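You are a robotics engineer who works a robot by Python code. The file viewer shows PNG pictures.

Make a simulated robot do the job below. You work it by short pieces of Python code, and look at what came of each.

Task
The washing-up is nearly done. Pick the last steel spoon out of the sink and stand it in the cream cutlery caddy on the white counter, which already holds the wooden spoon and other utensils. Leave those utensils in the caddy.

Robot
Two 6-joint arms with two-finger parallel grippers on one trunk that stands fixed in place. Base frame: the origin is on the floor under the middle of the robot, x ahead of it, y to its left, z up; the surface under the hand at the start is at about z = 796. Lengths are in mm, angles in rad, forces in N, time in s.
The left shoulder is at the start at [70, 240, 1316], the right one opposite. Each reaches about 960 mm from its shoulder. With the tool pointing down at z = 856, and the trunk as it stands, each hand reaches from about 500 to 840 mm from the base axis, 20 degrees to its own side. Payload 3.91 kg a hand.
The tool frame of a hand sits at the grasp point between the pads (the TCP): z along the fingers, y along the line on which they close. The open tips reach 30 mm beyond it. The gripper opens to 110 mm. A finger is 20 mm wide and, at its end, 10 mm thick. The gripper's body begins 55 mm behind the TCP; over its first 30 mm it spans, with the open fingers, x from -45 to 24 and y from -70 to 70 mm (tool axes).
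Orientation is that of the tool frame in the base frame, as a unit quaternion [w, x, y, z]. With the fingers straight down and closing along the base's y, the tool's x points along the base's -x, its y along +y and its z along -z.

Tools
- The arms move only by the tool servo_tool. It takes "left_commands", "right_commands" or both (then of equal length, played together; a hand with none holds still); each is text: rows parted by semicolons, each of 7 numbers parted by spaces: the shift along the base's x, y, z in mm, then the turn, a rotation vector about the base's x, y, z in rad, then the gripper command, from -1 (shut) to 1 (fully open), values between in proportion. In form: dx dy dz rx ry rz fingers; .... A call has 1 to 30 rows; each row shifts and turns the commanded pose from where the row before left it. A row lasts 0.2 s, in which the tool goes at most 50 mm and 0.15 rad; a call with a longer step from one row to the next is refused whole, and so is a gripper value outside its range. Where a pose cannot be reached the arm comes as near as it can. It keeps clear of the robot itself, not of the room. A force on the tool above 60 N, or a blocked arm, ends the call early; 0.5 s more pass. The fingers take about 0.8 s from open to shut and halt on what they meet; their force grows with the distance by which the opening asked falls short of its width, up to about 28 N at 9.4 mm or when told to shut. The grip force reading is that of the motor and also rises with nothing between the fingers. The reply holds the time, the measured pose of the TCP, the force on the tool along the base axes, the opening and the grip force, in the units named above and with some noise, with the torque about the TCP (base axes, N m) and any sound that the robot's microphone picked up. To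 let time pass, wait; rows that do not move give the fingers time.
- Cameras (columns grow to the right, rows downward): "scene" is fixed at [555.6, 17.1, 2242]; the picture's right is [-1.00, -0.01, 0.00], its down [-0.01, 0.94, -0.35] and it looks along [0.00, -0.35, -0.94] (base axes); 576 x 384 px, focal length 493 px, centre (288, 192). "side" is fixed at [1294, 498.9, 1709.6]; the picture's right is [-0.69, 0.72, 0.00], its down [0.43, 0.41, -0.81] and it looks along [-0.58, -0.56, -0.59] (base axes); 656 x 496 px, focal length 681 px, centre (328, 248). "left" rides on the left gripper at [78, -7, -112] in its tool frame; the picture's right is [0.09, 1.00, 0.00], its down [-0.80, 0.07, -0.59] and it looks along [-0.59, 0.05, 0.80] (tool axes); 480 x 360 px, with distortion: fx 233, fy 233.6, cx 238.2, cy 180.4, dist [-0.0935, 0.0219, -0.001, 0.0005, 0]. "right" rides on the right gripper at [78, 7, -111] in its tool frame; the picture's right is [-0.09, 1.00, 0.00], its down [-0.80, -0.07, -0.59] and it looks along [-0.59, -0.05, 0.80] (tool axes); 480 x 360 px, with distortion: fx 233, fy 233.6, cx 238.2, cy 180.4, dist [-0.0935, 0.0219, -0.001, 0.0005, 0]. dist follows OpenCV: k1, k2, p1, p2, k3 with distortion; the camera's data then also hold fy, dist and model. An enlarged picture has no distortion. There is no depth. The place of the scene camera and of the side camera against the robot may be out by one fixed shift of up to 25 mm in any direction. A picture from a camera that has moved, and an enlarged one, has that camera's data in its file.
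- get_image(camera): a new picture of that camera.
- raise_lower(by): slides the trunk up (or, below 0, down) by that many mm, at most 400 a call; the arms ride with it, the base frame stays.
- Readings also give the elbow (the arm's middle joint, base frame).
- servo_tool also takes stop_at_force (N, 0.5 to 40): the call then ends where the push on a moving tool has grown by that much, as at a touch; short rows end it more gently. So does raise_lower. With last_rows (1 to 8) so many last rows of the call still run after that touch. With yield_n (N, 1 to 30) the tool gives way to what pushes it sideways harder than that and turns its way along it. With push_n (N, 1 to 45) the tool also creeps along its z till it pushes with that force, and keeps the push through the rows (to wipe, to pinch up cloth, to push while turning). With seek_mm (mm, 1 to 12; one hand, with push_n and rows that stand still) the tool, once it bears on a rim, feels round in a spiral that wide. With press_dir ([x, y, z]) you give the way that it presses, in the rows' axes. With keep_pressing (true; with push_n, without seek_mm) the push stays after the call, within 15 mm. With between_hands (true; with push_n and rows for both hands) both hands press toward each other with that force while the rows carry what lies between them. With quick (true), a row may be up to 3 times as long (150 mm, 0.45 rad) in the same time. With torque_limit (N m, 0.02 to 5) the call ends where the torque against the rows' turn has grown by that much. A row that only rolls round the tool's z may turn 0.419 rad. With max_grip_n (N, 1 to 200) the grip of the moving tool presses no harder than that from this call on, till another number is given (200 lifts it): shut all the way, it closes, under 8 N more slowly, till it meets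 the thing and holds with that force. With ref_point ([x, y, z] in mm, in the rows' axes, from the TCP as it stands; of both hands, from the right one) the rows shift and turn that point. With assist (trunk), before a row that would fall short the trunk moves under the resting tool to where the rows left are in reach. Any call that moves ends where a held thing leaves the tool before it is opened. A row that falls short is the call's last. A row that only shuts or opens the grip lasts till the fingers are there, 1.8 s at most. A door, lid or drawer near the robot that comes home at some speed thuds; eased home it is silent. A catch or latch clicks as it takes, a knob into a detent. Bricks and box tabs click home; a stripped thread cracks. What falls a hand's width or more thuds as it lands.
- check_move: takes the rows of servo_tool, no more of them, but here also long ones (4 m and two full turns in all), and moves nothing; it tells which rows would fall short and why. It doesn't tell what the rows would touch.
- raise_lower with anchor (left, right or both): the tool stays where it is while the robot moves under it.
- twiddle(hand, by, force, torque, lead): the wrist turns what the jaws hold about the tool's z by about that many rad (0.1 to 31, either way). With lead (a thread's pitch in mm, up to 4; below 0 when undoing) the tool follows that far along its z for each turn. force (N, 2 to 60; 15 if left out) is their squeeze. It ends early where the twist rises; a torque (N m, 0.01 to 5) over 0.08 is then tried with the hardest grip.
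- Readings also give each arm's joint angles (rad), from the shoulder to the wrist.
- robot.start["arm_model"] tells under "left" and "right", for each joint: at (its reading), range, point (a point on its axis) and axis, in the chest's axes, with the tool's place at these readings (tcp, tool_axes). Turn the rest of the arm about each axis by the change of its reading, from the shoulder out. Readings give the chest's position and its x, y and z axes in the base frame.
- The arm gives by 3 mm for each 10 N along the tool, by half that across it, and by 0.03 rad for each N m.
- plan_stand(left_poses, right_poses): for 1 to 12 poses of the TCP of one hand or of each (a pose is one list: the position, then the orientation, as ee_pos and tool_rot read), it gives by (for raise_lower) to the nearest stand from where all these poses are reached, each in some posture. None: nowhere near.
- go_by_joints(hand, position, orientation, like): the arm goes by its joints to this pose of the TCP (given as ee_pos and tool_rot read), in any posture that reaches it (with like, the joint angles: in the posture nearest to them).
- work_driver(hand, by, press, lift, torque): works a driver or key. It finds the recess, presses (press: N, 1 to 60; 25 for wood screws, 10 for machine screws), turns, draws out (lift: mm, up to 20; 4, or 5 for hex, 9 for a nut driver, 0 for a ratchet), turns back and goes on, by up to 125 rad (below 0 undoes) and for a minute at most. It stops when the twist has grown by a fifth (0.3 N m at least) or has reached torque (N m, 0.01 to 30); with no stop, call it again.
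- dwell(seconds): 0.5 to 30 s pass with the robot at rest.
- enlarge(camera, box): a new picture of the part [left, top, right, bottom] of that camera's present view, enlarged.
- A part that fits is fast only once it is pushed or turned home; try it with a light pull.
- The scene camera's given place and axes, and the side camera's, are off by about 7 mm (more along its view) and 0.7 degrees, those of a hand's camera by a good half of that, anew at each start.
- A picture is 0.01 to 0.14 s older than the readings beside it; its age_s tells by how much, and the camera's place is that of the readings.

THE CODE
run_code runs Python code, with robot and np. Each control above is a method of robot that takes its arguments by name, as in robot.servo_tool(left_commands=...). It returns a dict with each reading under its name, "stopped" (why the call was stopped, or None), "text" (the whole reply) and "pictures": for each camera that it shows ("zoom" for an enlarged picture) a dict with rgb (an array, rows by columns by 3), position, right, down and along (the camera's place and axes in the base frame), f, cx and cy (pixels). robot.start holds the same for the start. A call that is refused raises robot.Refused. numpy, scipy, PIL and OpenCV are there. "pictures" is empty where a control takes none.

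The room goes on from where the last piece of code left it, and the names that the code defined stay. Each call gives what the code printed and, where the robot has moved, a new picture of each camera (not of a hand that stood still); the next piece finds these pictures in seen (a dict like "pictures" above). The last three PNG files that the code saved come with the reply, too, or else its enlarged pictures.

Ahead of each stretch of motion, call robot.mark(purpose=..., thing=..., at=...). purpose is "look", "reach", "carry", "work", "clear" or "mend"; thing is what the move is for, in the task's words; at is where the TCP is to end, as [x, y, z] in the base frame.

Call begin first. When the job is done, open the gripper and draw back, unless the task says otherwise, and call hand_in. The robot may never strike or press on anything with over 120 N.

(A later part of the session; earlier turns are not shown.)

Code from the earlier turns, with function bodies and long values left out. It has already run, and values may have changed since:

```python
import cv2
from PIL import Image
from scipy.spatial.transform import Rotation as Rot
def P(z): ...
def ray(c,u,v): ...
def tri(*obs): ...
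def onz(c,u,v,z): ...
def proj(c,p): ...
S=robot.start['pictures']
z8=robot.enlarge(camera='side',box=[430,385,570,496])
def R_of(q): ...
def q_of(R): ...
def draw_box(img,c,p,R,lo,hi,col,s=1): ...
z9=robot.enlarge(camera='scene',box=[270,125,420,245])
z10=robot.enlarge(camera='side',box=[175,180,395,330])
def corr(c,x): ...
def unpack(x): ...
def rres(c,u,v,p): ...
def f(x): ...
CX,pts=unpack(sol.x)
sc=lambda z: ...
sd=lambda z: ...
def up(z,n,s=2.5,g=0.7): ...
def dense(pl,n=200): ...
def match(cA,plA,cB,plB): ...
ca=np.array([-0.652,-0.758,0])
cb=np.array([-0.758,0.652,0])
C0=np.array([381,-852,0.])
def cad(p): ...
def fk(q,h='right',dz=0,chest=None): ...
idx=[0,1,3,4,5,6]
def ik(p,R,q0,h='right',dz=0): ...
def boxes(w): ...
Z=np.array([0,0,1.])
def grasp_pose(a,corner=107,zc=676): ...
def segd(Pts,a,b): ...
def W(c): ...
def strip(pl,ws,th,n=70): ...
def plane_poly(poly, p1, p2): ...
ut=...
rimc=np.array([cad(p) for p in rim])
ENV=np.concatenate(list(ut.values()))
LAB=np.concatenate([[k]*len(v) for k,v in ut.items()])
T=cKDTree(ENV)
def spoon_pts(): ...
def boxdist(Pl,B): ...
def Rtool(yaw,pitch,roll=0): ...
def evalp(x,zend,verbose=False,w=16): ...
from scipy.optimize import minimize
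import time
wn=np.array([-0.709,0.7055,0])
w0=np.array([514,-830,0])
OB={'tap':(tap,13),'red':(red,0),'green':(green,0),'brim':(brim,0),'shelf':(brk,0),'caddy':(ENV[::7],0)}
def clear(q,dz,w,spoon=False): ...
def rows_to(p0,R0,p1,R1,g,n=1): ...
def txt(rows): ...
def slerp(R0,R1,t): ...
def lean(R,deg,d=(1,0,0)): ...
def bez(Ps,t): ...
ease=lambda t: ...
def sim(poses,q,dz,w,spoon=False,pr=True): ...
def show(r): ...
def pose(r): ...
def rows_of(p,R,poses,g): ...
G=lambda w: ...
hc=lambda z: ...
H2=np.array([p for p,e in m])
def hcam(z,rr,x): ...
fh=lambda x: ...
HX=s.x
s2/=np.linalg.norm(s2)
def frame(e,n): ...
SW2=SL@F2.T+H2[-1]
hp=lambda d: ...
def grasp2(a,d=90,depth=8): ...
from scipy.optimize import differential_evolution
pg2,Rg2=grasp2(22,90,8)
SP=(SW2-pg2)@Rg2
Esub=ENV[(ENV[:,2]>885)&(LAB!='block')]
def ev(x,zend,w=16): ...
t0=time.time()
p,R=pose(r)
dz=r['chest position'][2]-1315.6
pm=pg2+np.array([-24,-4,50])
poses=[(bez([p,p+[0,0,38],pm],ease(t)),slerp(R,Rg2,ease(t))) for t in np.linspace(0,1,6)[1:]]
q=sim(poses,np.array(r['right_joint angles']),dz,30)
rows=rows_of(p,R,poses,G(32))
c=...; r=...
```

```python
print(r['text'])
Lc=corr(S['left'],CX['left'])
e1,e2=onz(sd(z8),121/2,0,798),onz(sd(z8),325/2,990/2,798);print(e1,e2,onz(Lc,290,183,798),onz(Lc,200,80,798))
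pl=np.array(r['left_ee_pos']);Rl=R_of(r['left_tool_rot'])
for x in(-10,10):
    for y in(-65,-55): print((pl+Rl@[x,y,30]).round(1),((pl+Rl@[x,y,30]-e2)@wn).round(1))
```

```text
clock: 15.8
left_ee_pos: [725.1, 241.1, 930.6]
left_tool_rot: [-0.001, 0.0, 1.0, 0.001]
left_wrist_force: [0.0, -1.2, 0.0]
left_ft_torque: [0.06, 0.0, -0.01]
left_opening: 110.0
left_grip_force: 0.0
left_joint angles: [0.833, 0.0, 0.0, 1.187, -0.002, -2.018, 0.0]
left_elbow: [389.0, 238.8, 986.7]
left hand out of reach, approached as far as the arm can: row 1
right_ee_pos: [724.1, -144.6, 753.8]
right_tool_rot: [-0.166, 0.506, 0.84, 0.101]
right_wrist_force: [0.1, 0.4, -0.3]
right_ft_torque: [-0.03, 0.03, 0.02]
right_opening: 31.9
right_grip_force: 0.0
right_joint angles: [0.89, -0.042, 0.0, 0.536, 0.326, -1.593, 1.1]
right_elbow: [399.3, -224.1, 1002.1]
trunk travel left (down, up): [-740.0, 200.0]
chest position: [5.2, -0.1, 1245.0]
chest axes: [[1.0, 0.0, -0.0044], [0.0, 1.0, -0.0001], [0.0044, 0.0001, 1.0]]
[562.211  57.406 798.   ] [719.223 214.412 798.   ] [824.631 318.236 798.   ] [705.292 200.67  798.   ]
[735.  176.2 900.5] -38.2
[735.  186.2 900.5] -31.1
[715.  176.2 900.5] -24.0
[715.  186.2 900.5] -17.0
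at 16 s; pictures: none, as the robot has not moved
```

```python
r=robot.raise_lower(by=-85,anchor='right');show(r)
p,R=pose(r);dz=r['chest position'][2]-1315.6
pg2,Rg2=grasp2(22,88,8)
print([(pg2+Rg2@[x,y,30]).round(1) for x in(-10,10) for y in(-23,23)])
poses=[(bez([p,pg2+[0,0,42],pg2+[0,0,25],pg2],ease(t)),slerp(R,Rg2,ease(t))) for t in np.linspace(0,1,8)[1:]]
q=sim(poses,np.array(r['right_joint angles']),dz,30)
rows=rows_of(p,R,poses,G(26))
c=robot.check_move(right_commands=txt(rows));print(c['text'],pg2)
if 'fall short' not in c['text'] and r['left_ee_pos'][2]>838:
    r=robot.servo_tool(right_commands=txt(rows),stop_at_force=6);show(r)
zF=robot.enlarge(camera='right',box=[90,0,390,225]);zFs=robot.enlarge(camera='side',box=[233,370,343,453])
for nm,z,c in(('a',zF,hcam(zF,r,HX)),('b',zFs,sd(zFs))):
    img=up(z,None,2,.7)
    for h in H2: cv2.circle(img,tuple(int(x) for x in proj(c,h)*2),3,(255,0,0),-1)
    Image.fromarray(img).save(f'ov_{nm}.png')
```

```text
stopped None
clock 17.8
right_ee_pos [723.8, -144.5, 754.3]
right_tool_rot [-0.166, 0.506, 0.84, 0.101]
right_wrist_force [-0.9, -0.8, 0.7]
right_ft_torque [-0.01, -0.01, 0.01]
right_opening 31.9
right_grip_force 0.0
right_joint angles [0.864, -0.045, 0.0, 0.831, 0.335, -1.847, 1.19]
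right_elbow [392.4, -223.2, 908.4]
chest position [4.5, -1.1, 1159.5]
left_ee_pos [724.9, 239.8, 844.5]
[array([ 727.9, -147.8,  673.3]), array([ 768.6, -126.3,  673.3]), array([ 719.3, -131.4,  680.8]), array([ 759.9, -109.9,  680.8])]
[ 730. -143.  752.] [ 0.9  -0.05  0.75  0.33 -1.81  1.18] 0.0 {'tap': 150, 'red': 39, 'green': 120, 'brim': 74, 'shelf': 538, 'caddy': 486, 'wall': 214}
[ 738. -141.  748.] [ 0.93 -0.05  0.67  0.33 -1.77  1.16] 0.0 {'tap': 153, 'red': 41, 'green': 125, 'brim': 76, 'shelf': 536, 'caddy': 487, 'wall': 210}
[ 744. -140.  741.] [ 0.96 -0.05  0.59  0.32 -1.72  1.15] 0.0 {'tap': 158, 'red': 43, 'green': 130, 'brim': 79, 'shelf': 534, 'caddy': 487, 'wall': 207}
[ 747. -139.  731.] [ 0.99 -0.05  0.52  0.32 -1.67  1.13] 0.0 {'tap': 159, 'red': 45, 'green': 134, 'brim': 80, 'shelf': 532, 'caddy': 487, 'wall': 205}
[ 749. -139.  721.] [ 1.01 -0.05  0.45  0.32 -1.62  1.12] 0.0 {'tap': 160, 'red': 45, 'green': 137, 'brim': 81, 'shelf': 531, 'caddy': 488, 'wall': 204}
[ 749. -139.  711.] [ 1.02 -0.05  0.39  0.32 -1.58  1.11] 0.0 {'tap': 162, 'red': 46, 'green': 140, 'brim': 81, 'shelf': 530, 'caddy': 488, 'wall': 204}
[ 749. -139.  705.] [ 1.04 -0.05  0.34  0.32 -1.55  1.1 ] 0.0 {'tap': 163, 'red': 46, 'green': 142, 'brim': 82, 'shelf': 528, 'caddy': 488, 'wall': 204}
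max step 10.6 0.001
every row is in reach [ 749.183 -138.784  704.899]
stopped None
clock 20.8
right_ee_pos [751.6, -138.2, 703.4]
right_tool_rot [-0.165, 0.508, 0.84, 0.098]
right_wrist_force [-1.0, 0.4, 2.1]
right_ft_torque [0.06, -0.02, 0.02]
right_opening 25.9
right_grip_force 0.0
right_joint angles [1.023, -0.051, 0.0, 0.379, 0.319, -1.571, 1.105]
right_elbow [428.5, -217.6, 963.8]
chest position [4.0, -1.0, 1159.6]
left_ee_pos [724.4, 239.7, 844.2]
at 21 s; pictures: scene, right, left, side, ov_a.png, ov_b.png
```

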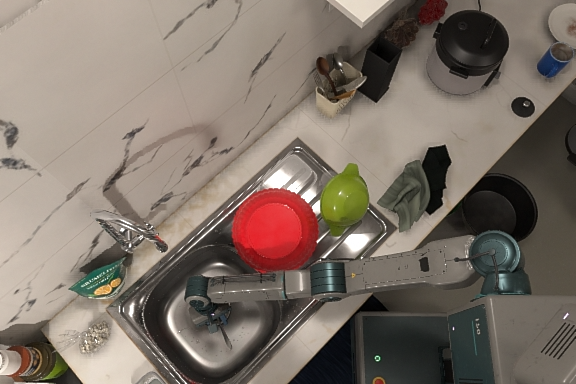

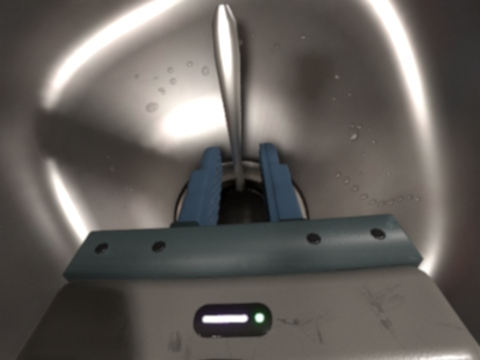

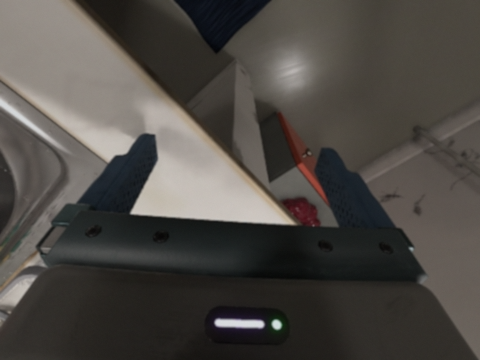

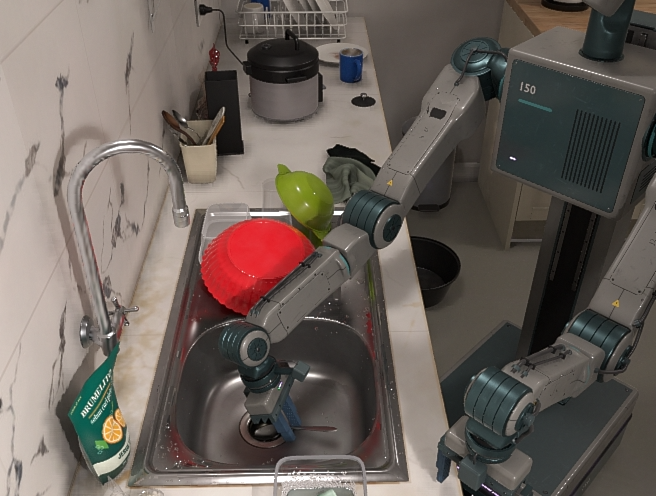

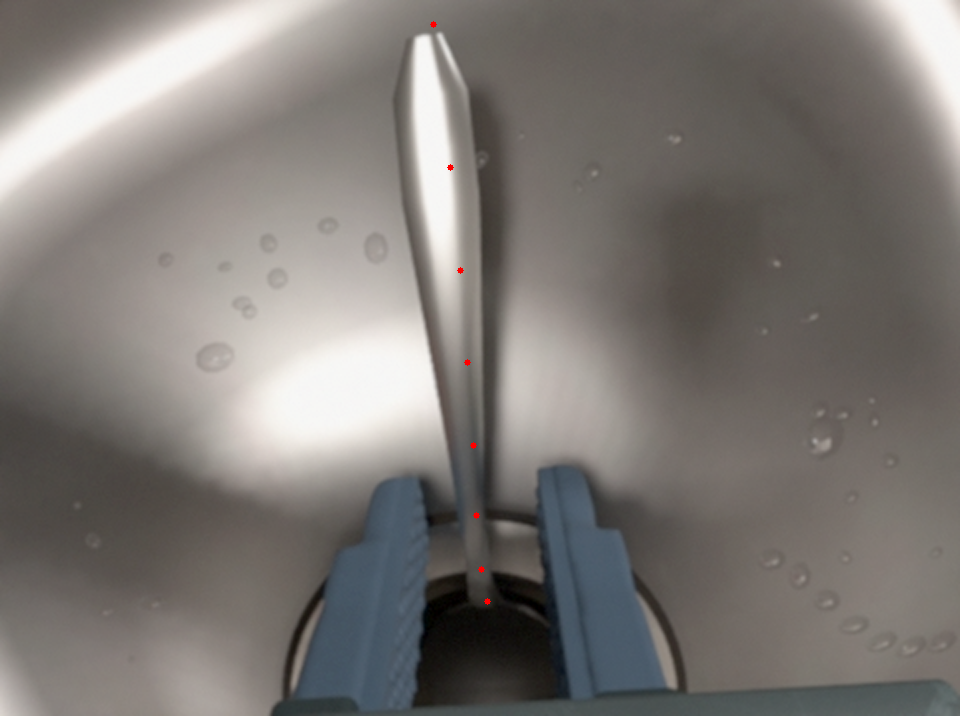

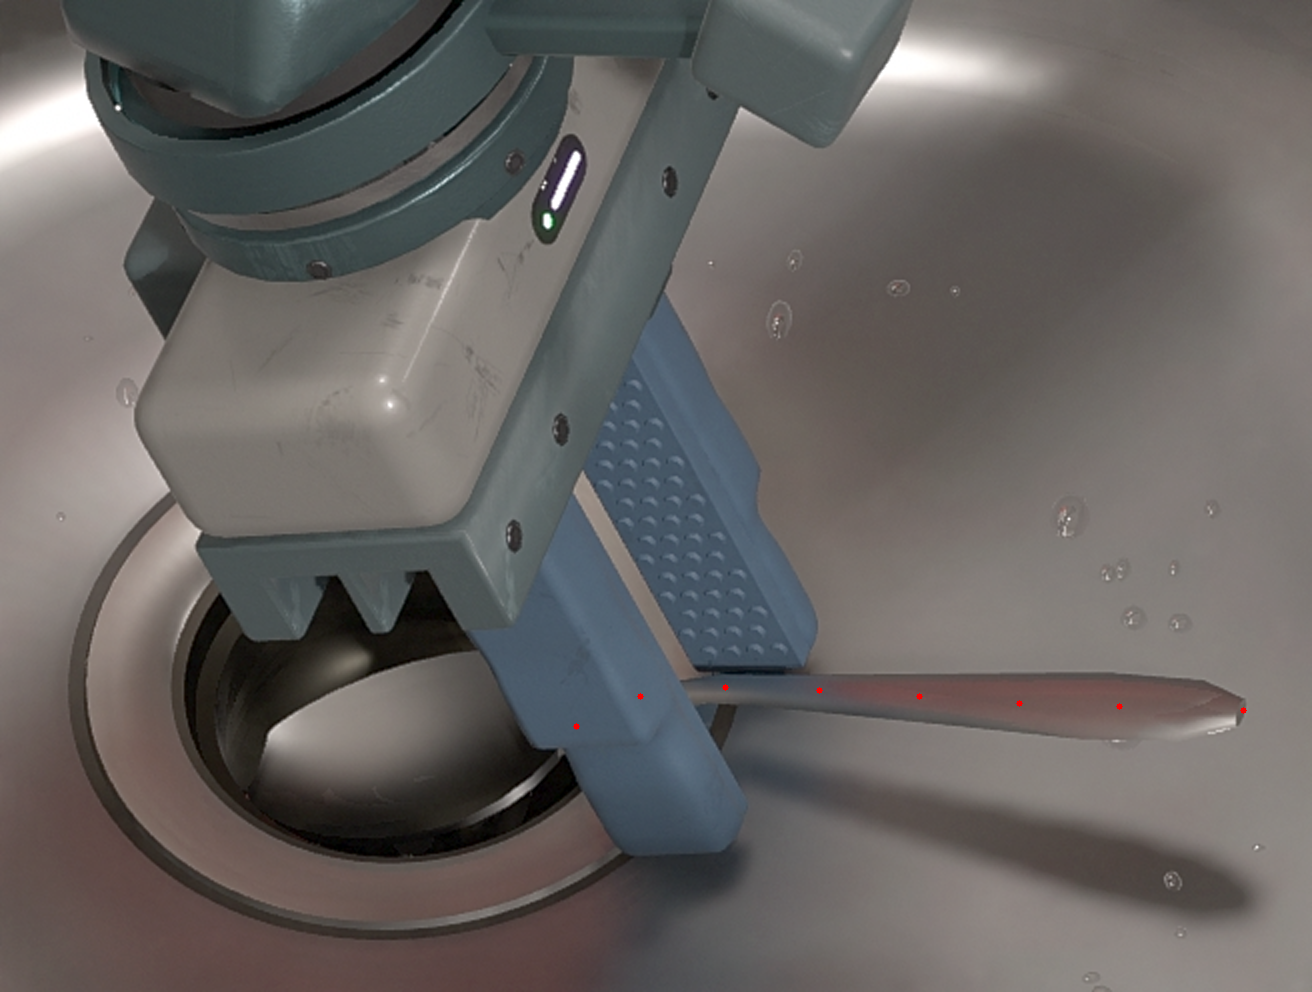

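```python
robot.mark(purpose='reach',thing='steel spoon in the sink',at=[float(v) for v in pg2])
r=robot.servo_tool(right_commands='-2 -0.8 0.7 0 0 0 -1; 0 0 0 0 0 0 -1; 0 0 0 0 0 0 -1; 0 0 0 0 0 0 -1');show(r)
if r['right_opening']>1.0 and r['right_grip_force']>8:
    d=s2*0.5+Z*0.87
    robot.mark(purpose='carry',thing='steel spoon, out of the sink',at=[float(v) for v in pg2+d*55])
    rows=[list(d*k)+[0,0,0,-1] for k in(5,10,15,15,10)]
    r=robot.servo_tool(right_commands=txt(rows),stop_at_force=8);show(r)
rG=r
zG=robot.enlarge(camera='right',box=[80,0,400,240]);zGs=robot.enlarge(camera='side',box=[238,350,353,437]);zGt=robot.enlarge(camera='scene',box=[172,296,268,360])
up(zG,'ov_a',2,.7);up(zGs,'ov_b',2,.7);up(zGt,'ov_c',2,.7);
```

```text
stopped None
clock 22.5
right_ee_pos [746.4, -139.0, 705.4]
right_tool_rot [-0.164, 0.507, 0.84, 0.098]
right_wrist_force [1.3, -1.3, 0.4]
right_ft_torque [-0.04, -0.04, 0.05]
right_opening 6.4
right_grip_force 27.9
right_joint angles [0.991, -0.051, 0.0, 0.445, 0.316, -1.604, 1.114]
right_elbow [427.4, -219.8, 951.4]
chest position [4.5, -1.2, 1159.6]
left_ee_pos [724.8, 239.6, 844.0]
stopped None
clock 25.8
right_ee_pos [733.7, -116.7, 752.1]
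right_tool_rot [-0.166, 0.507, 0.84, 0.097]
right_wrist_force [-0.2, -0.8, -0.7]
right_ft_torque [-0.01, 0.04, 0.02]
right_opening 6.4
right_grip_force 27.9
right_joint angles [0.913, -0.087, 0.0, 0.728, 0.304, -1.791, 1.204]
right_elbow [406.1, -201.8, 927.8]
chest position [4.5, -1.0, 1159.6]
left_ee_pos [724.8, 240.0, 844.3]
at 26 s; pictures: scene, right, side, ov_a.png, ov_b.png, ov_c.png
```

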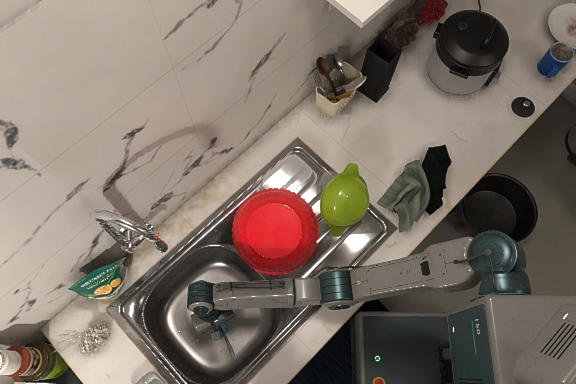

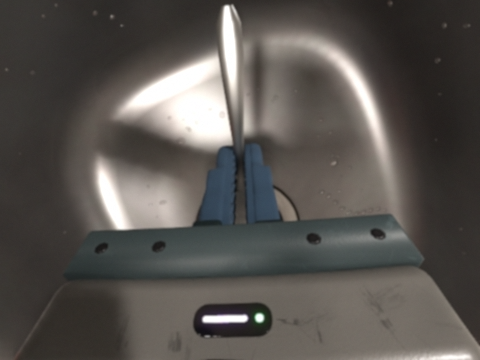

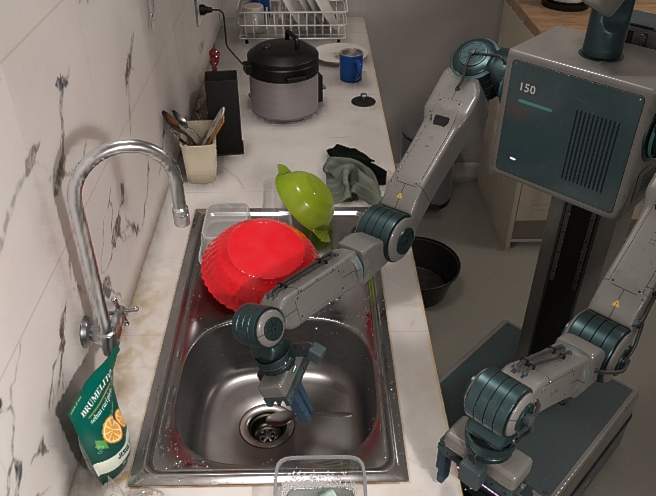

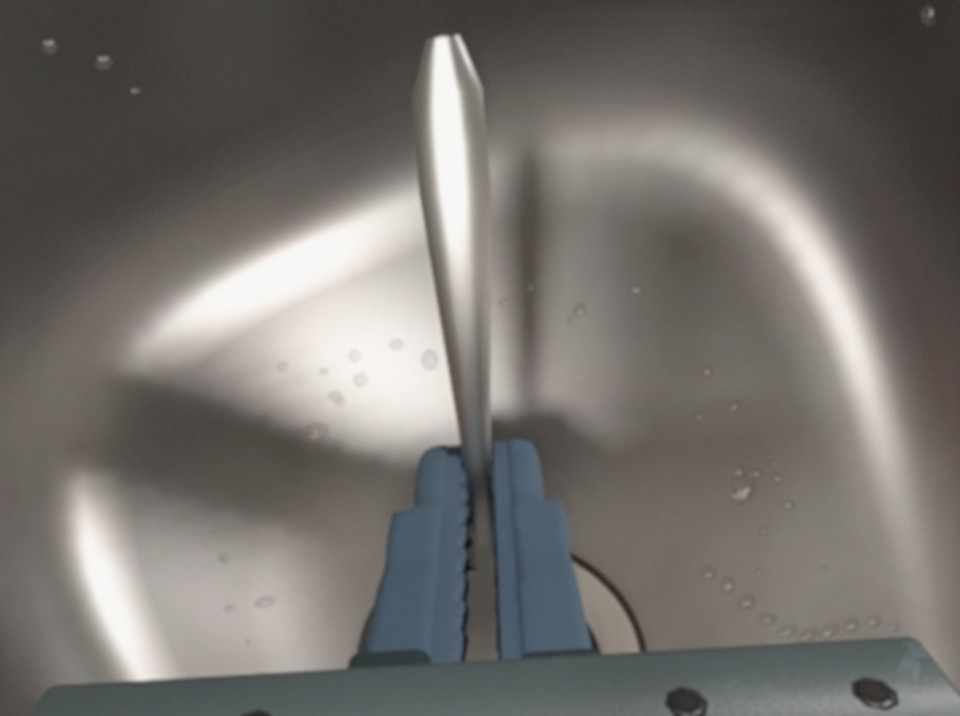

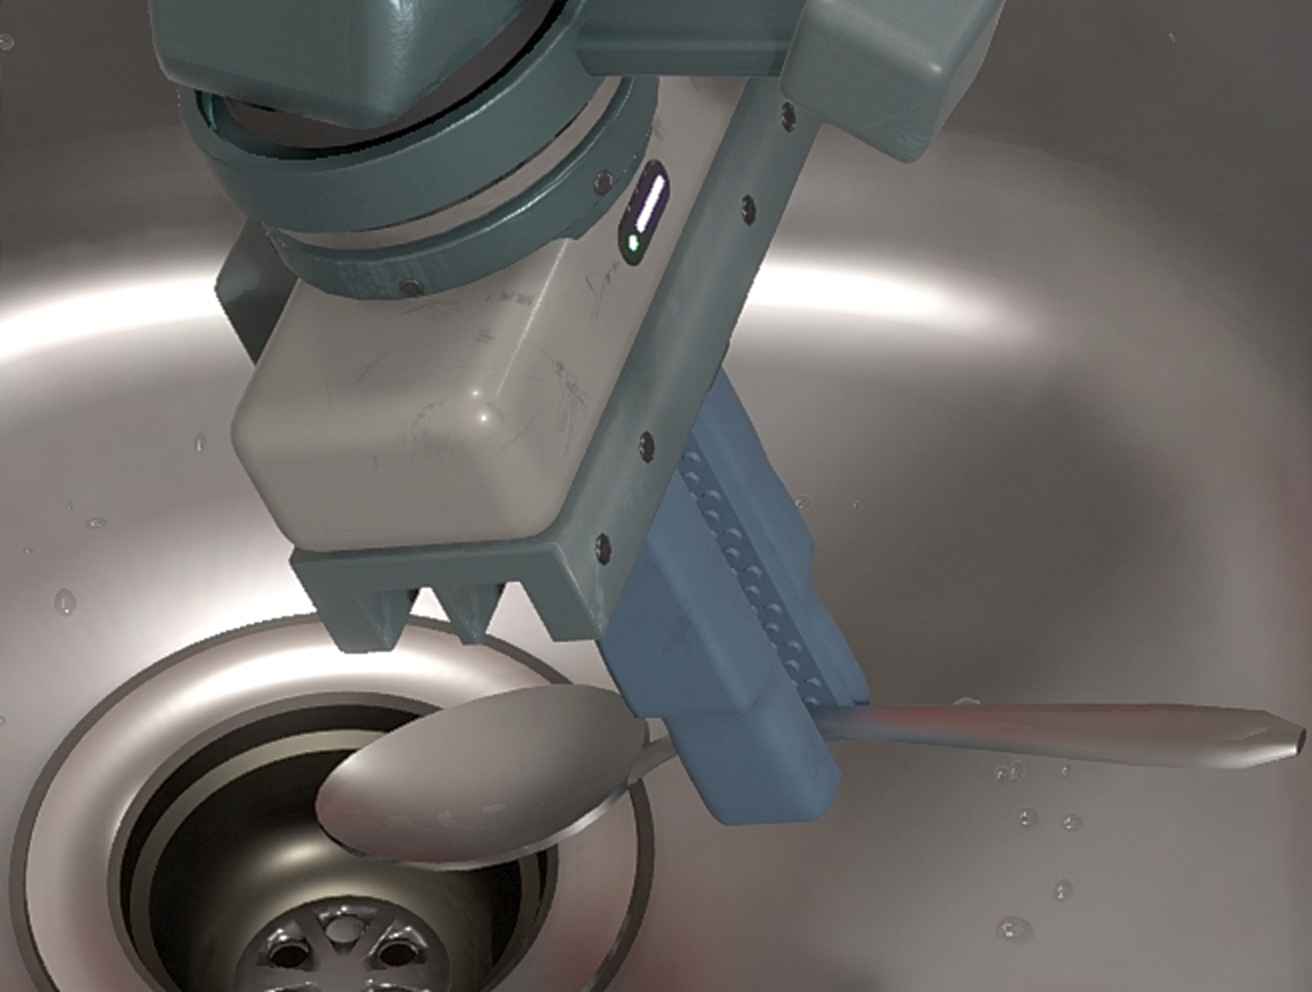

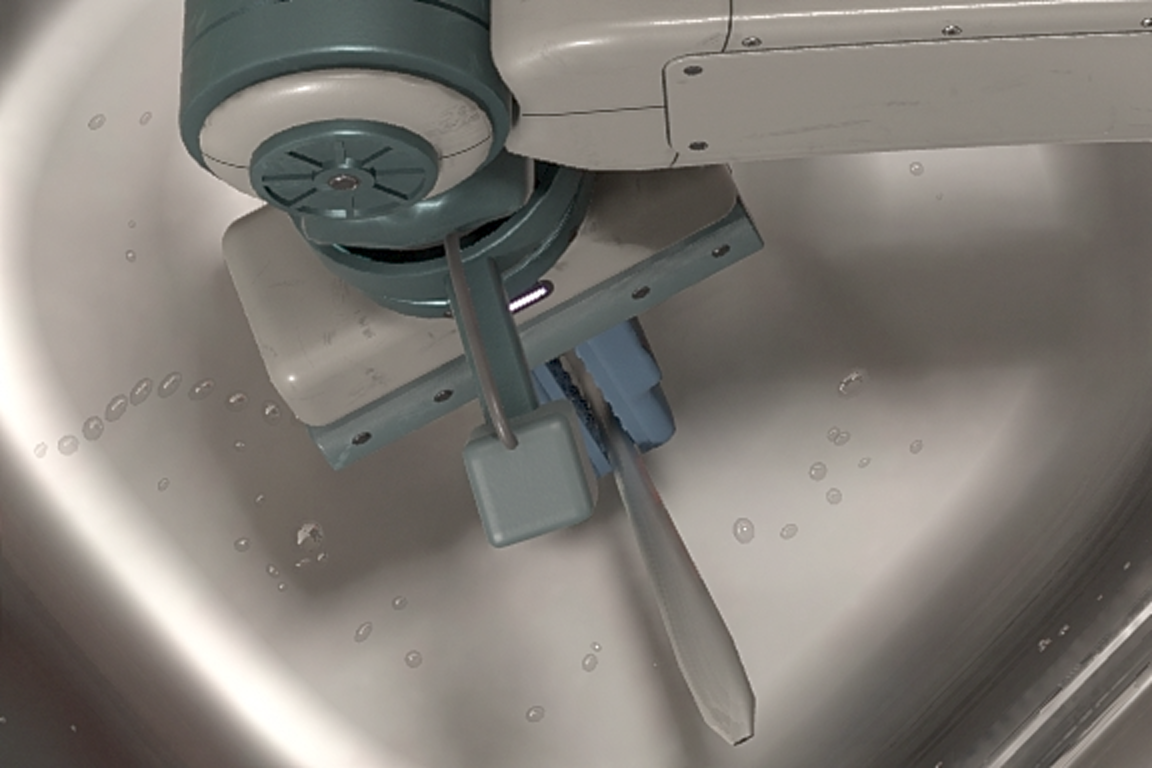

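```python
pG,RG=pose(rG)
e_,res=tri((sd(zGs),1302/2,741/2),(sc(zGt),742/2,742/2),(hcam(zG,rG,HX),445/2,35/2));print((e_-pG)@RG,res)
def onplane(c,u,v,p0,n):
    o,d=ray(c,u,v);return o+d*((p0-o)@n)/(d@n)
for uv in[(1302,741),(1180,736),(1000,727),(860,723),(640,757),(318,815)]:
    print(uv,(onplane(sd(zGs),uv[0]/2,uv[1]/2,pG,RG[:,1])-pG)@RG)
pgr=np.array([746.4,-139.0,705.4]);print((H2-pgr)@RG)
SP=(SW2-pgr)@RG
SP[:,1]-=np.interp(0,SP[2::5,0][::-1],SP[2::5,1][::-1])
print(SP[2],SP[-3])
for nm,z,c in(('a',zG,hcam(zG,rG,HX)),('b',zGs,sd(zGs)),('c',zGt,sc(zGt))):
    img=up(z,None,2,.7)
    for h in SP@RG.T+pG: cv2.circle(img,tuple(int(x) for x in proj(c,h)*2),2,(255,0,0),-1)
    B=boxes(6.4)
    for lo,hi in (B[0],B[3],B[6]): draw_box(img,c,pG,RG,lo,hi,(255,255,0),2)
    Image.fromarray(img).save(f'ov_{nm}.png')
```

```text
[87.673  2.448 31.8  ] [0.4, 0.1, 0.4]
(1302, 741) [85.533  0.    34.625]
(1180, 736) [65.405 -0.    32.058]
(1000, 727) [35.4   -0.    27.853]
(860, 723) [11.403 -0.    25.198]
(640, 757) [-31.099   0.     30.052]
(318, 815) [-96.833   0.     39.38 ]
[[-30.38    3.059  28.692]
 [-16.292   2.593  23.152]
 [ -0.3     2.676  21.96 ]
 [ 16.346   3.329  22.867]
 [ 33.294   3.678  24.847]
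 [ 49.823   3.828  27.242]
 [ 66.384   3.672  29.089]
 [ 86.133   2.798  32.193]]
[86.136 -0.154 32.259] [-94.975   0.283  33.107]
at 26 s; pictures: ov_a.png, ov_b.png, ov_c.png
```

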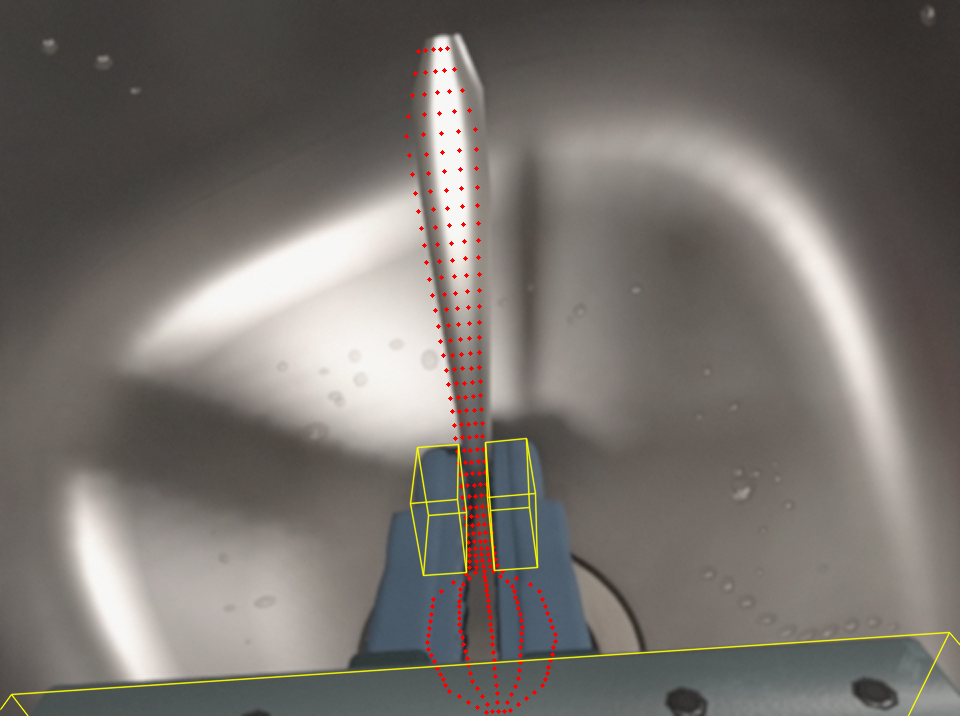

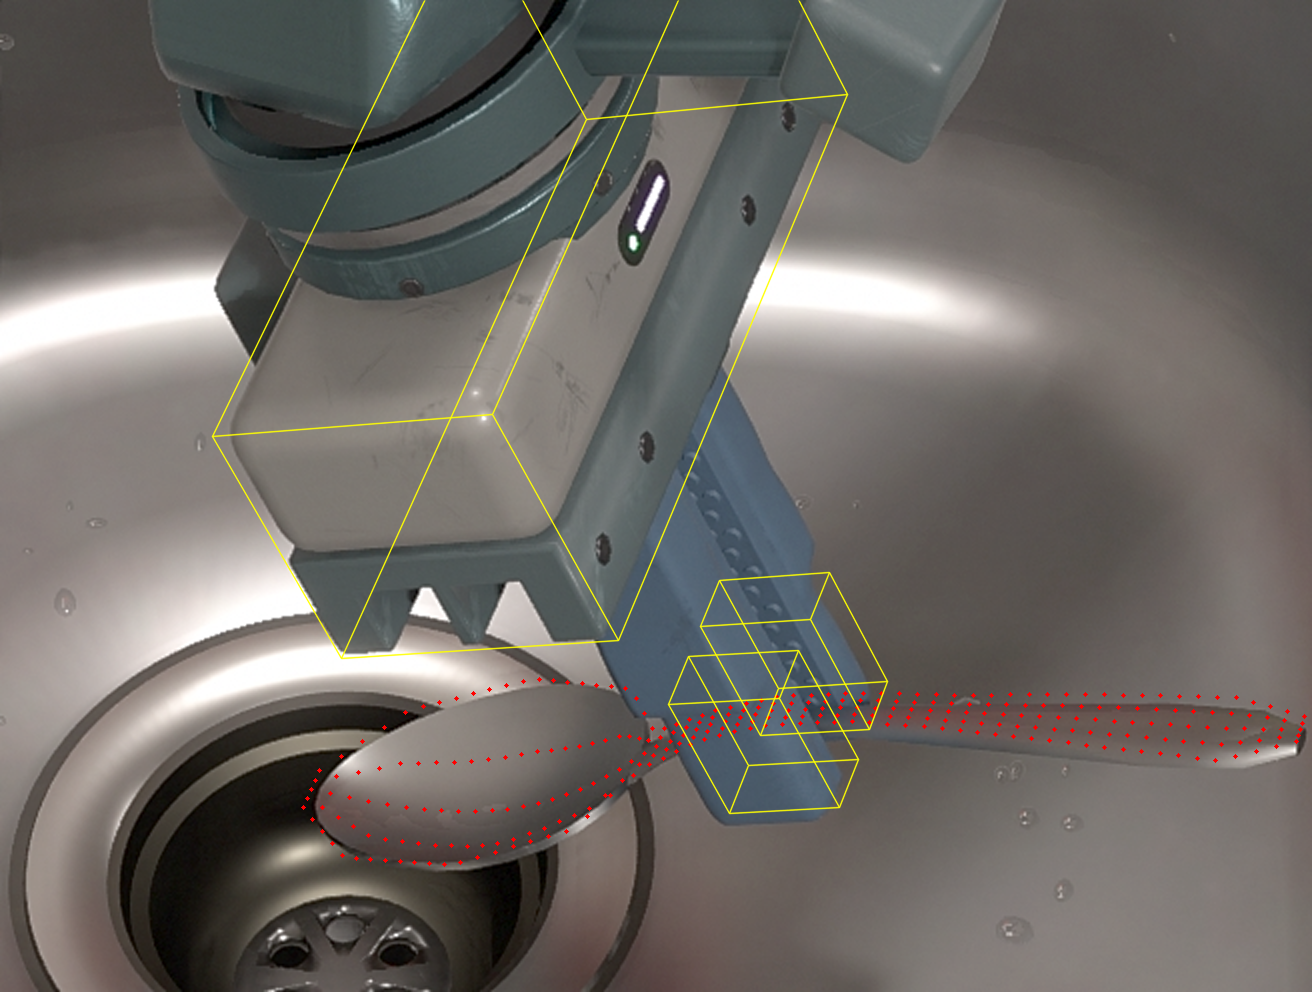

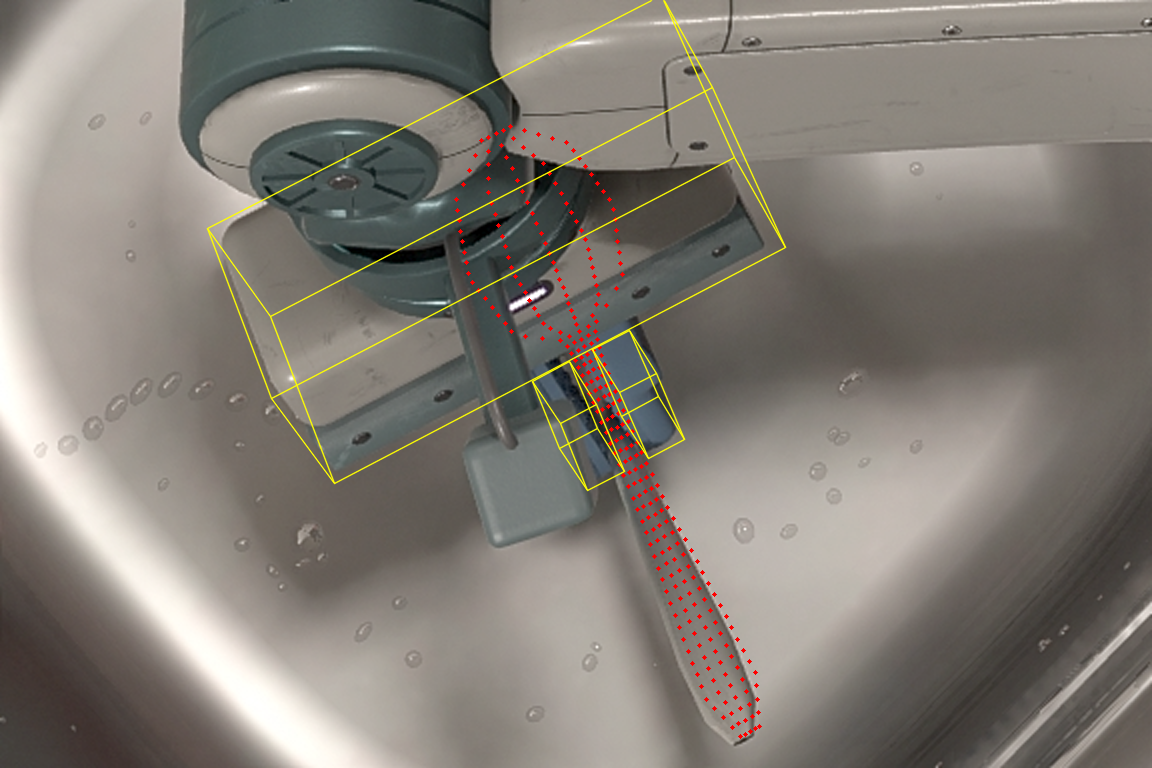

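```python
SP=(SW2-pgr)@RG;SP[:,1]-=2.7
ENDL=np.array([86.5,0.5,32.3]);COML=np.array([-26,0,31.])
def place(x,zend):
    R=Rtool(*x[2:]);return W([x[0],x[1],zend])[0]-R@ENDL,R
def leans(R):
    v=R@(COML-ENDL);return np.degrees(np.arctan2([v@ca,v@cb],v[2]))
def rep(x,zend,w=16):
    p,R=place(x,zend);dg=boxdist((ENV-p)@R,boxes(w));ds,ii=T.query(SP@R.T+p)
    return f"{np.round(x,0)} z{zend} hand {dg.min():.1f} {LAB[dg.argmin()]} spoon {ds.min():.1f} {LAB[ii[ds.argmin()]]} lean {leans(R).round()} tip {cad(p+R@[0,0,30]).round()}"
def ev2(x,zend,lb):
    p,R=place(x,zend);l=leans(R)
    return min(boxdist((Esub-p)@R,boxes(16)[:8]).min(),T.query(SP[::2]@R.T+p)[0].min()+1)-max(0,l[1]-lb)
cands=[]
t0=time.time()
for nm,bd in(('mid',[(-12,10),(5,27),(-2,20),(2,25),(-25,0)]),('near',[(-68,-50),(5,27),(10,50),(0,25),(-25,0)])):
  for zend,lb in((835,-8),(842,-10)):
    s=differential_evolution(lambda x:-ev2(x,zend,lb),bd,popsize=8,maxiter=30,seed=1,polish=False)
    print(nm,rep(s.x,zend));cands.append((s.x,zend))
cands.append((np.array([-2,2,3,12,1.]),838))
print(time.time()-t0)
```

```text
mid [-12.  27.  13.  15. -14.] z835 hand 5.4 caddy spoon 4.4 wood lean [ 11. -17.] tip [  3.   2. 917.]
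mid [-12.  26.  11.  11. -14.] z842 hand 7.9 spat spoon 6.9 caddy lean [  8. -15.] tip [ -1.   3. 925.]
near [-65.  17.  18.  22.  -2.] z835 hand 4.8 caddy spoon 3.5 fork lean [20. -9.] tip [-36.   5. 916.]
near [-62.  25.  23.  19.  -7.] z842 hand 8.0 spat spoon 7.0 caddy lean [ 14. -13.] tip [-42.   6. 924.]
18.838778734207153
at 26 s; pictures: none, as the robot has not moved
```

```python
from scipy import ndimage as ndi
Mx=np.stack([ca/np.linalg.norm(ca),-cb/np.linalg.norm(cb),Z],1)   # right-handed caddy frame (a,-b,z)
lo=np.array([-110,-110,790.]);shape=(221,221,250)
occ=np.zeros(shape,bool)
def put(Pw):
    I=np.round((Pw-C0)@Mx-lo).astype(int);m=((I>=0)&(I<shape)).all(1);occ[tuple(I[m].T)]=True
for k in('wood','steel','fork','slot','spat'): put(ut[k])
rd=dense(np.r_[rimc,rimc[:1]],600)
for z in np.arange(798,912,1.):
    for o in(1,2,3):
        t=(912-z)/112;q=rd.copy();q[:,0]=(q[:,0]+3)*(1+(o-t*7)/70)-3;q[:,1]*=(1+(o-t*6)/40);q[:,2]=z;put(W(q))
SDF=ndi.gaussian_filter(ndi.distance_transform_edt(~occ).astype(np.float32),0.8)
GR=np.stack([SDF]+list(np.gradient(SDF)),-1)
def settle(ps,Rs,mus,Tt=1.1,dt=1.25e-4):
    n=len(ps);S5=SP.reshape(-1,5,3);L=np.r_[S5[:40:1,[0,4]].reshape(-1,3),S5[40::2].reshape(-1,3)]-COML
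    m=0.035;I=m*np.array([9.**2,48**2,49**2])*1e-6
    x=np.array([(p+R@COML-C0)@Mx for p,R in zip(ps,Rs)]);R=np.array([Mx.T@R for R in Rs]);v=np.zeros((n,3));w=np.zeros((n,3));mus=np.array(mus)
    for it in range(int(Tt/dt)):
        r_=L@R.transpose(0,2,1);Pw=x[:,None]+r_;g=np.clip(Pw-lo,0,np.array(shape)-1.01);gi=np.round(g).astype(int)
        val=GR[gi[...,0],gi[...,1],gi[...,2]];d=val[...,0]+((g-gi)*val[...,1:]).sum(-1)
        i1,j1=np.nonzero(d<2.6);i2,j2=np.nonzero(Pw[...,2]<801)
        N=np.r_[val[i1,j1,1:],np.tile(Z,(len(i2),1))];N/=np.linalg.norm(N,axis=1)[:,None]+1e-9
        pen=np.r_[2.6-d[i1,j1],801-Pw[i2,j2,2]]*1e-3;i=np.r_[i1,i2];rr=r_[i,np.r_[j1,j2]]*1e-3
        vv=v[i]+np.cross(w[i],rr);vn=(vv*N).sum(1);vt=vv-vn[:,None]*N
        fn=np.maximum(0,2500*pen*(1-8*vn));nt=np.linalg.norm(vt,axis=1)+1e-9
        f=fn[:,None]*N-np.minimum(mus[i]*fn/nt,25)[:,None]*vt
        F=np.zeros((n,3));Tq=np.zeros((n,3));np.add.at(F,i,f);np.add.at(Tq,i,np.cross(rr,f))
        v+=dt*(F/m-9.81*Z);wb=np.einsum('nji,nj->ni',R,w);tb_=np.einsum('nji,nj->ni',R,Tq)
        wb+=dt*((tb_-np.cross(wb,wb*I))/I-1.0*wb);w=np.einsum('nij,nj->ni',R,wb)
        x+=dt*v*1e3;R=Rot.from_rotvec(w*dt).as_matrix()@R
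    return x,R
def trial(cands,mus_=(.2,.3,.45,.7,1.0)):
    rs=np.random.RandomState(0);ps=[];Rs=[];mus=[]
    for x,ze in cands:
        for mu in mus_:
            p,R=place(x+rs.randn(5)*[1.5,1.5,1,1,1],ze);ps.append(p);Rs.append(R);mus.append(mu)
    X,Rf=settle(ps,Rs,mus)
    for k in range(len(ps)):
        e=X[k]+Rf[k]@(ENDL-COML);t=X[k]+Rf[k]@(SP[-3]-COML)
        print(k//len(mus_),mus[k],'tilt',np.degrees(np.arccos(-Rf[k][2,0])).round(),'end',(e*[1,-1,1]).round(),'tip',(t*[1,-1,1]).round())
t0=time.time();trial(cands);print(time.time()-t0)
```

```text
0 0.2 tilt 28.0 end [ -7.  29. 801.] tip [ 49. -38. 960.]
0 0.3 tilt 41.0 end [-42.  31. 802.] tip [ 61. -29. 939.]
0 0.45 tilt 41.0 end [-42.  31. 802.] tip [ 61. -30. 938.]
0 0.7 tilt 45.0 end [-39.  28. 814.] tip [ 72. -36. 942.]
0 1.0 tilt 46.0 end [-38.  26. 822.] tip [ 74. -42. 948.]
1 0.2 tilt 45.0 end [-43.  31. 810.] tip [ 74. -27. 937.]
1 0.3 tilt 33.0 end [-17.  31. 813.] tip [ 29. -57. 965.]
1 0.45 tilt 34.0 end [-17.  31. 813.] tip [ 44. -52. 962.]
1 0.7 tilt 43.0 end [-40.  29. 809.] tip [ 66. -35. 942.]
1 1.0 tilt 36.0 end [-22.  32. 813.] tip [ 49. -50. 959.]
2 0.2 tilt 23.0 end [-64.  25. 801.] tip [-33. -39. 968.]
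2 0.3 tilt 23.0 end [-64.  25. 801.] tip [-34. -39. 968.]
2 0.45 tilt 23.0 end [-64.  25. 801.] tip [-31. -37. 969.]
2 0.7 tilt 23.0 end [-64.  24. 801.] tip [-30. -38. 968.]
2 1.0 tilt 25.0 end [-64.  25. 813.] tip [ -9. -30. 977.]
3 0.2 tilt 22.0 end [-63.  26. 801.] tip [-45. -40. 969.]
3 0.3 tilt 23.0 end [-64.  25. 801.] tip [-30. -37. 968.]
3 0.45 tilt 23.0 end [-63.  25. 801.] tip [-30. -37. 969.]
3 0.7 tilt 23.0 end [-63.  25. 801.] tip [-30. -37. 969.]
3 1.0 tilt 22.0 end [-63.  25. 801.] tip [-30. -35. 969.]
4 0.2 tilt 43.0 end [-46.  -9. 801.] tip [ 78.   4. 934.]
4 0.3 tilt 44.0 end [-48.  -9. 801.] tip [ 76.  11. 932.]
4 0.45 tilt 42.0 end [-41. -14. 801.] tip [ 79.  16. 935.]
4 0.7 tilt 39.0 end [-30. -12. 801.] tip [ 80.  21. 942.]
4 1.0 tilt 37.0 end [-25.  -6. 801.] tip [ 85.   3. 945.]
3.507685899734497
at 26 s; pictures: none, as the robot has not moved
```

```python
c2=[(np.array(x,float),z) for x,z in(((-61,21,25,17,-7),839),((-62,22,22,19,-6),838),((-60,18,25,15,-6),840),((-58,20,25,14,-7),840),((-62,20,30,18,-3),839))]
for x,z in c2: print(rep(x,z))
trial(c2,(.2,.3,.4,.5,.7,1.0))
```

```text
[-61.  21.  25.  17.  -7.] z839 hand 4.5 caddy spoon 4.5 fork lean [ 12. -13.] tip [-44.   2. 922.]
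[-62.  22.  22.  19.  -6.] z838 hand 4.5 caddy spoon 4.8 fork lean [ 15. -12.] tip [-41.   5. 920.]
[-60.  18.  25.  15.  -6.] z840 hand 5.7 caddy spoon 2.8 fork lean [ 11. -11.] tip [-45.   2. 924.]
[-58.  20.  25.  14.  -7.] z840 hand 5.2 caddy spoon 1.8 fork lean [  9. -12.] tip [-45.   3. 924.]
[-62.  20.  30.  18.  -3.] z839 hand 4.3 spat spoon 5.1 fork lean [ 14. -11.] tip [-43.   4. 922.]
0 0.2 tilt 22.0 end [-63.  26. 801.] tip [-35. -37. 969.]
0 0.3 tilt 23.0 end [-63.  25. 801.] tip [-30. -37. 969.]
0 0.4 tilt 23.0 end [-57.  29. 801.] tip [-65. -42. 968.]
0 0.5 tilt 23.0 end [-63.  25. 801.] tip [-30. -37. 969.]
0 0.7 tilt 23.0 end [-64.  24. 801.] tip [-32. -38. 968.]
0 1.0 tilt 23.0 end [-64.  25. 801.] tip [-30. -37. 969.]
1 0.2 tilt 23.0 end [-64.  25. 801.] tip [-34. -39. 968.]
1 0.3 tilt 23.0 end [-64.  25. 801.] tip [-30. -37. 968.]
1 0.4 tilt 23.0 end [-64.  25. 801.] tip [-31. -37. 969.]
1 0.5 tilt 23.0 end [-64.  24. 801.] tip [-31. -38. 968.]
1 0.7 tilt 23.0 end [-63.  25. 801.] tip [-31. -37. 969.]
1 1.0 tilt 23.0 end [-63.  26. 805.] tip [-25. -33. 972.]
2 0.2 tilt 23.0 end [-64.  25. 801.] tip [-34. -39. 968.]
2 0.3 tilt 23.0 end [-64.  25. 801.] tip [-34. -39. 968.]
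2 0.4 tilt 23.0 end [-65.  24. 801.] tip [-30. -38. 968.]
2 0.5 tilt 23.0 end [-65.  24. 801.] tip [-30. -38. 968.]
2 0.7 tilt 23.0 end [-64.  24. 801.] tip [-31. -38. 968.]
2 1.0 tilt 22.0 end [-63.  26. 804.] tip [-25. -32. 972.]
3 0.2 tilt 23.0 end [-63.  25. 801.] tip [-30. -37. 969.]
3 0.3 tilt 22.0 end [-63.  25. 801.] tip [-31. -36. 969.]
3 0.4 tilt 18.0 end [-58.  31. 814.] tip [-31. -17. 987.]
3 0.5 tilt 30.0 end [-59.  31. 813.] tip [-22. -53. 970.]
3 0.7 tilt 30.0 end [-59.  31. 813.] tip [-22. -53. 970.]
3 1.0 tilt 31.0 end [-62.  29. 815.] tip [-14. -52. 970.]
4 0.2 tilt 23.0 end [-64.  24. 801.] tip [-32. -38. 968.]
4 0.3 tilt 23.0 end [-63.  25. 801.] tip [-30. -37. 969.]
4 0.4 tilt 22.0 end [-63.  25. 801.] tip [-31. -36. 969.]
4 0.5 tilt 23.0 end [-63.  25. 801.] tip [-30. -37. 969.]
4 0.7 tilt 23.0 end [-63.  25. 801.] tip [-30. -37. 969.]
4 1.0 tilt 23.0 end [-63.  25. 801.] tip [-30. -37. 969.]
at 26 s; pictures: none, as the robot has not moved
```

```python
XF=np.array([-62,22,22,18,-6.]);pf,Rf=place(XF,840)
hd=Rf@(np.array([0,0,22.])-ENDL);hd/=np.linalg.norm(hd)
pab=pf+hd*92
print(pf,pab,hd,cad(pab+Rf@ENDL))
gl=tri((sc(z9),470/2,330/2),(sd(z10),575/2,68/2));print('glass',gl)
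OB['misc']=(np.array([[x,y,858] for x,y in dense([(521,-640),(460,-567),(580,-450),(645,-520),(521,-640)],40)]+[gl[0]+[25*np.cos(t),25*np.sin(t),3] for t in np.linspace(0,6.28,12)]+[[x,y,860] for x in range(40,260,40) for y in range(-620,-380,40)]),0)
qc=np.array(r['right_joint angles'])
for DZ2 in(20,50):
    qa,e=ik(pab,Rf,[.3,.9,0,1.1,-.4,-1.8,1.6],dz=DZ2);qf,e2=ik(pf,Rf,qa,dz=DZ2)
    print(DZ2,qa,e,qf,e2,clear(qf,DZ2,16))
    for t in np.linspace(0,1,11):
        q=qc+(qa-qc)*t;p,R,J,_=fk(q,dz=DZ2);print('  ',p.round(),J[5].round(),clear(q,DZ2,6,True),int(((SP@R.T+p-w0)@wn).min()))
```

```text
[ 414.689 -789.814  931.795] [ 417.393 -809.61  1021.599] [ 0.029 -0.215  0.976] [-48.737   7.036 929.804]
glass (array([ 422.716, -531.235,  910.689]), [1.8, 1.8])
20 [ 0.154  0.903  0.     1.344 -0.368 -1.748  1.506] 7.236870463429198e-13 [ 0.154  0.755  0.     1.21  -0.497 -1.645  1.601] 6.168774237920587e-13 {'tap': 457, 'red': 157, 'green': 45, 'brim': 363, 'shelf': 233, 'caddy': 7, 'misc': 31, 'wall': 63}
   [ 733. -117.  932.] [ 766. -179. 1108.] {'tap': 47, 'red': 157, 'green': 228, 'brim': 145, 'shelf': 496, 'caddy': 524, 'misc': 296, 'wall': 232} 274
   [ 719. -205.  894.] [ 749. -248. 1077.] {'tap': 34, 'red': 68, 'green': 179, 'brim': 74, 'shelf': 478, 'caddy': 478, 'misc': 227, 'wall': 196} 219
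   [ 695. -294.  865.] [ 726. -313. 1051.] {'tap': 74, 'red': 1, 'green': 131, 'brim': 23, 'shelf': 459, 'caddy': 431, 'misc': 140, 'wall': 166} 173
   [ 664. -381.  845.] [ 697. -374. 1032.] {'tap': 133, 'red': -6, 'green': 85, 'brim': 17, 'shelf': 439, 'caddy': 381, 'misc': 60, 'wall': 143} 135
   [ 627. -465.  838.] [ 665. -431. 1021.] {'tap': 194, 'red': -5, 'green': 46, 'brim': 93, 'shelf': 409, 'caddy': 307, 'misc': 8, 'wall': 119} 105
   [ 586. -543.  842.] [ 631. -482. 1016.] {'tap': 252, 'red': 9, 'green': 22, 'brim': 145, 'shelf': 377, 'caddy': 215, 'misc': 6, 'wall': 95} 82
   [ 545. -615.  858.] [ 597. -527. 1018.] {'tap': 305, 'red': 22, 'green': 20, 'brim': 200, 'shelf': 346, 'caddy': 128, 'misc': -1, 'wall': 76} 63
   [ 505. -679.  886.] [ 563. -566. 1027.] {'tap': 352, 'red': 68, 'green': 38, 'brim': 255, 'shelf': 287, 'caddy': 53, 'misc': 34, 'wall': 63} 51
   [ 469. -733.  924.] [ 532. -597. 1041.] {'tap': 393, 'red': 117, 'green': 64, 'brim': 314, 'shelf': 214, 'caddy': 29, 'misc': 49, 'wall': 54} 42
   [ 440. -777.  970.] [ 505. -622. 1059.] {'tap': 427, 'red': 167, 'green': 93, 'brim': 370, 'shelf': 145, 'caddy': 13, 'misc': 69, 'wall': 49} 38
   [ 417. -810. 1022.] [ 481. -640. 1080.] {'tap': 454, 'red': 217, 'green': 124, 'brim': 422, 'shelf': 83, 'caddy': 29, 'misc': 110, 'wall': 47} 37
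50 [ 0.16   0.856  0.     1.285 -0.41  -1.7    1.534] 4.074424655890633e-13 [ 0.174  0.712  0.     1.126 -0.54  -1.588  1.639] 4.157636711110324e-12 {'tap': 457, 'red': 157, 'green': 50, 'brim': 363, 'shelf': 233, 'caddy': 7, 'misc': 31, 'wall': 63}
   [ 733. -117.  962.] [ 766. -179. 1138.] {'tap': 47, 'red': 168, 'green': 248, 'brim': 173, 'shelf': 491, 'caddy': 532, 'misc': 316, 'wall': 232} 274
   [ 719. -202.  922.] [ 749. -245. 1105.] {'tap': 25, 'red': 80, 'green': 202, 'brim': 95, 'shelf': 472, 'caddy': 487, 'misc': 229, 'wall': 198} 221
   [ 696. -289.  891.] [ 726. -307. 1077.] {'tap': 60, 'red': 10, 'green': 156, 'brim': 47, 'shelf': 452, 'caddy': 441, 'misc': 139, 'wall': 170} 176
   [ 665. -374.  869.] [ 698. -366. 1056.] {'tap': 118, 'red': -3, 'green': 111, 'brim': 40, 'shelf': 431, 'caddy': 392, 'misc': 53, 'wall': 148} 139
   [ 628. -456.  858.] [ 667. -421. 1041.] {'tap': 179, 'red': -6, 'green': 72, 'brim': 87, 'shelf': 400, 'caddy': 312, 'misc': 11, 'wall': 124} 110
   [ 588. -534.  859.] [ 634. -472. 1033.] {'tap': 238, 'red': 3, 'green': 47, 'brim': 151, 'shelf': 368, 'caddy': 220, 'misc': 3, 'wall': 100} 87
   [ 547. -606.  872.] [ 599. -517. 1032.] {'tap': 293, 'red': 27, 'green': 42, 'brim': 199, 'shelf': 338, 'caddy': 133, 'misc': -4, 'wall': 81} 68
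   [ 508. -670.  896.] [ 566. -557. 1036.] {'tap': 342, 'red': 68, 'green': 54, 'brim': 253, 'shelf': 283, 'caddy': 63, 'misc': 22, 'wall': 67} 55
   [ 471. -727.  930.] [ 535. -591. 1047.] {'tap': 386, 'red': 115, 'green': 79, 'brim': 310, 'shelf': 211, 'caddy': 38, 'misc': 56, 'wall': 57} 45
   [ 441. -773.  972.] [ 506. -619. 1062.] {'tap': 423, 'red': 166, 'green': 103, 'brim': 368, 'shelf': 144, 'caddy': 17, 'misc': 71, 'wall': 50} 40
   [ 417. -810. 1022.] [ 481. -640. 1080.] {'tap': 454, 'red': 217, 'green': 128, 'brim': 422, 'shelf': 83, 'caddy': 29, 'misc': 110, 'wall': 47} 37
at 26 s; pictures: none, as the robot has not moved
```

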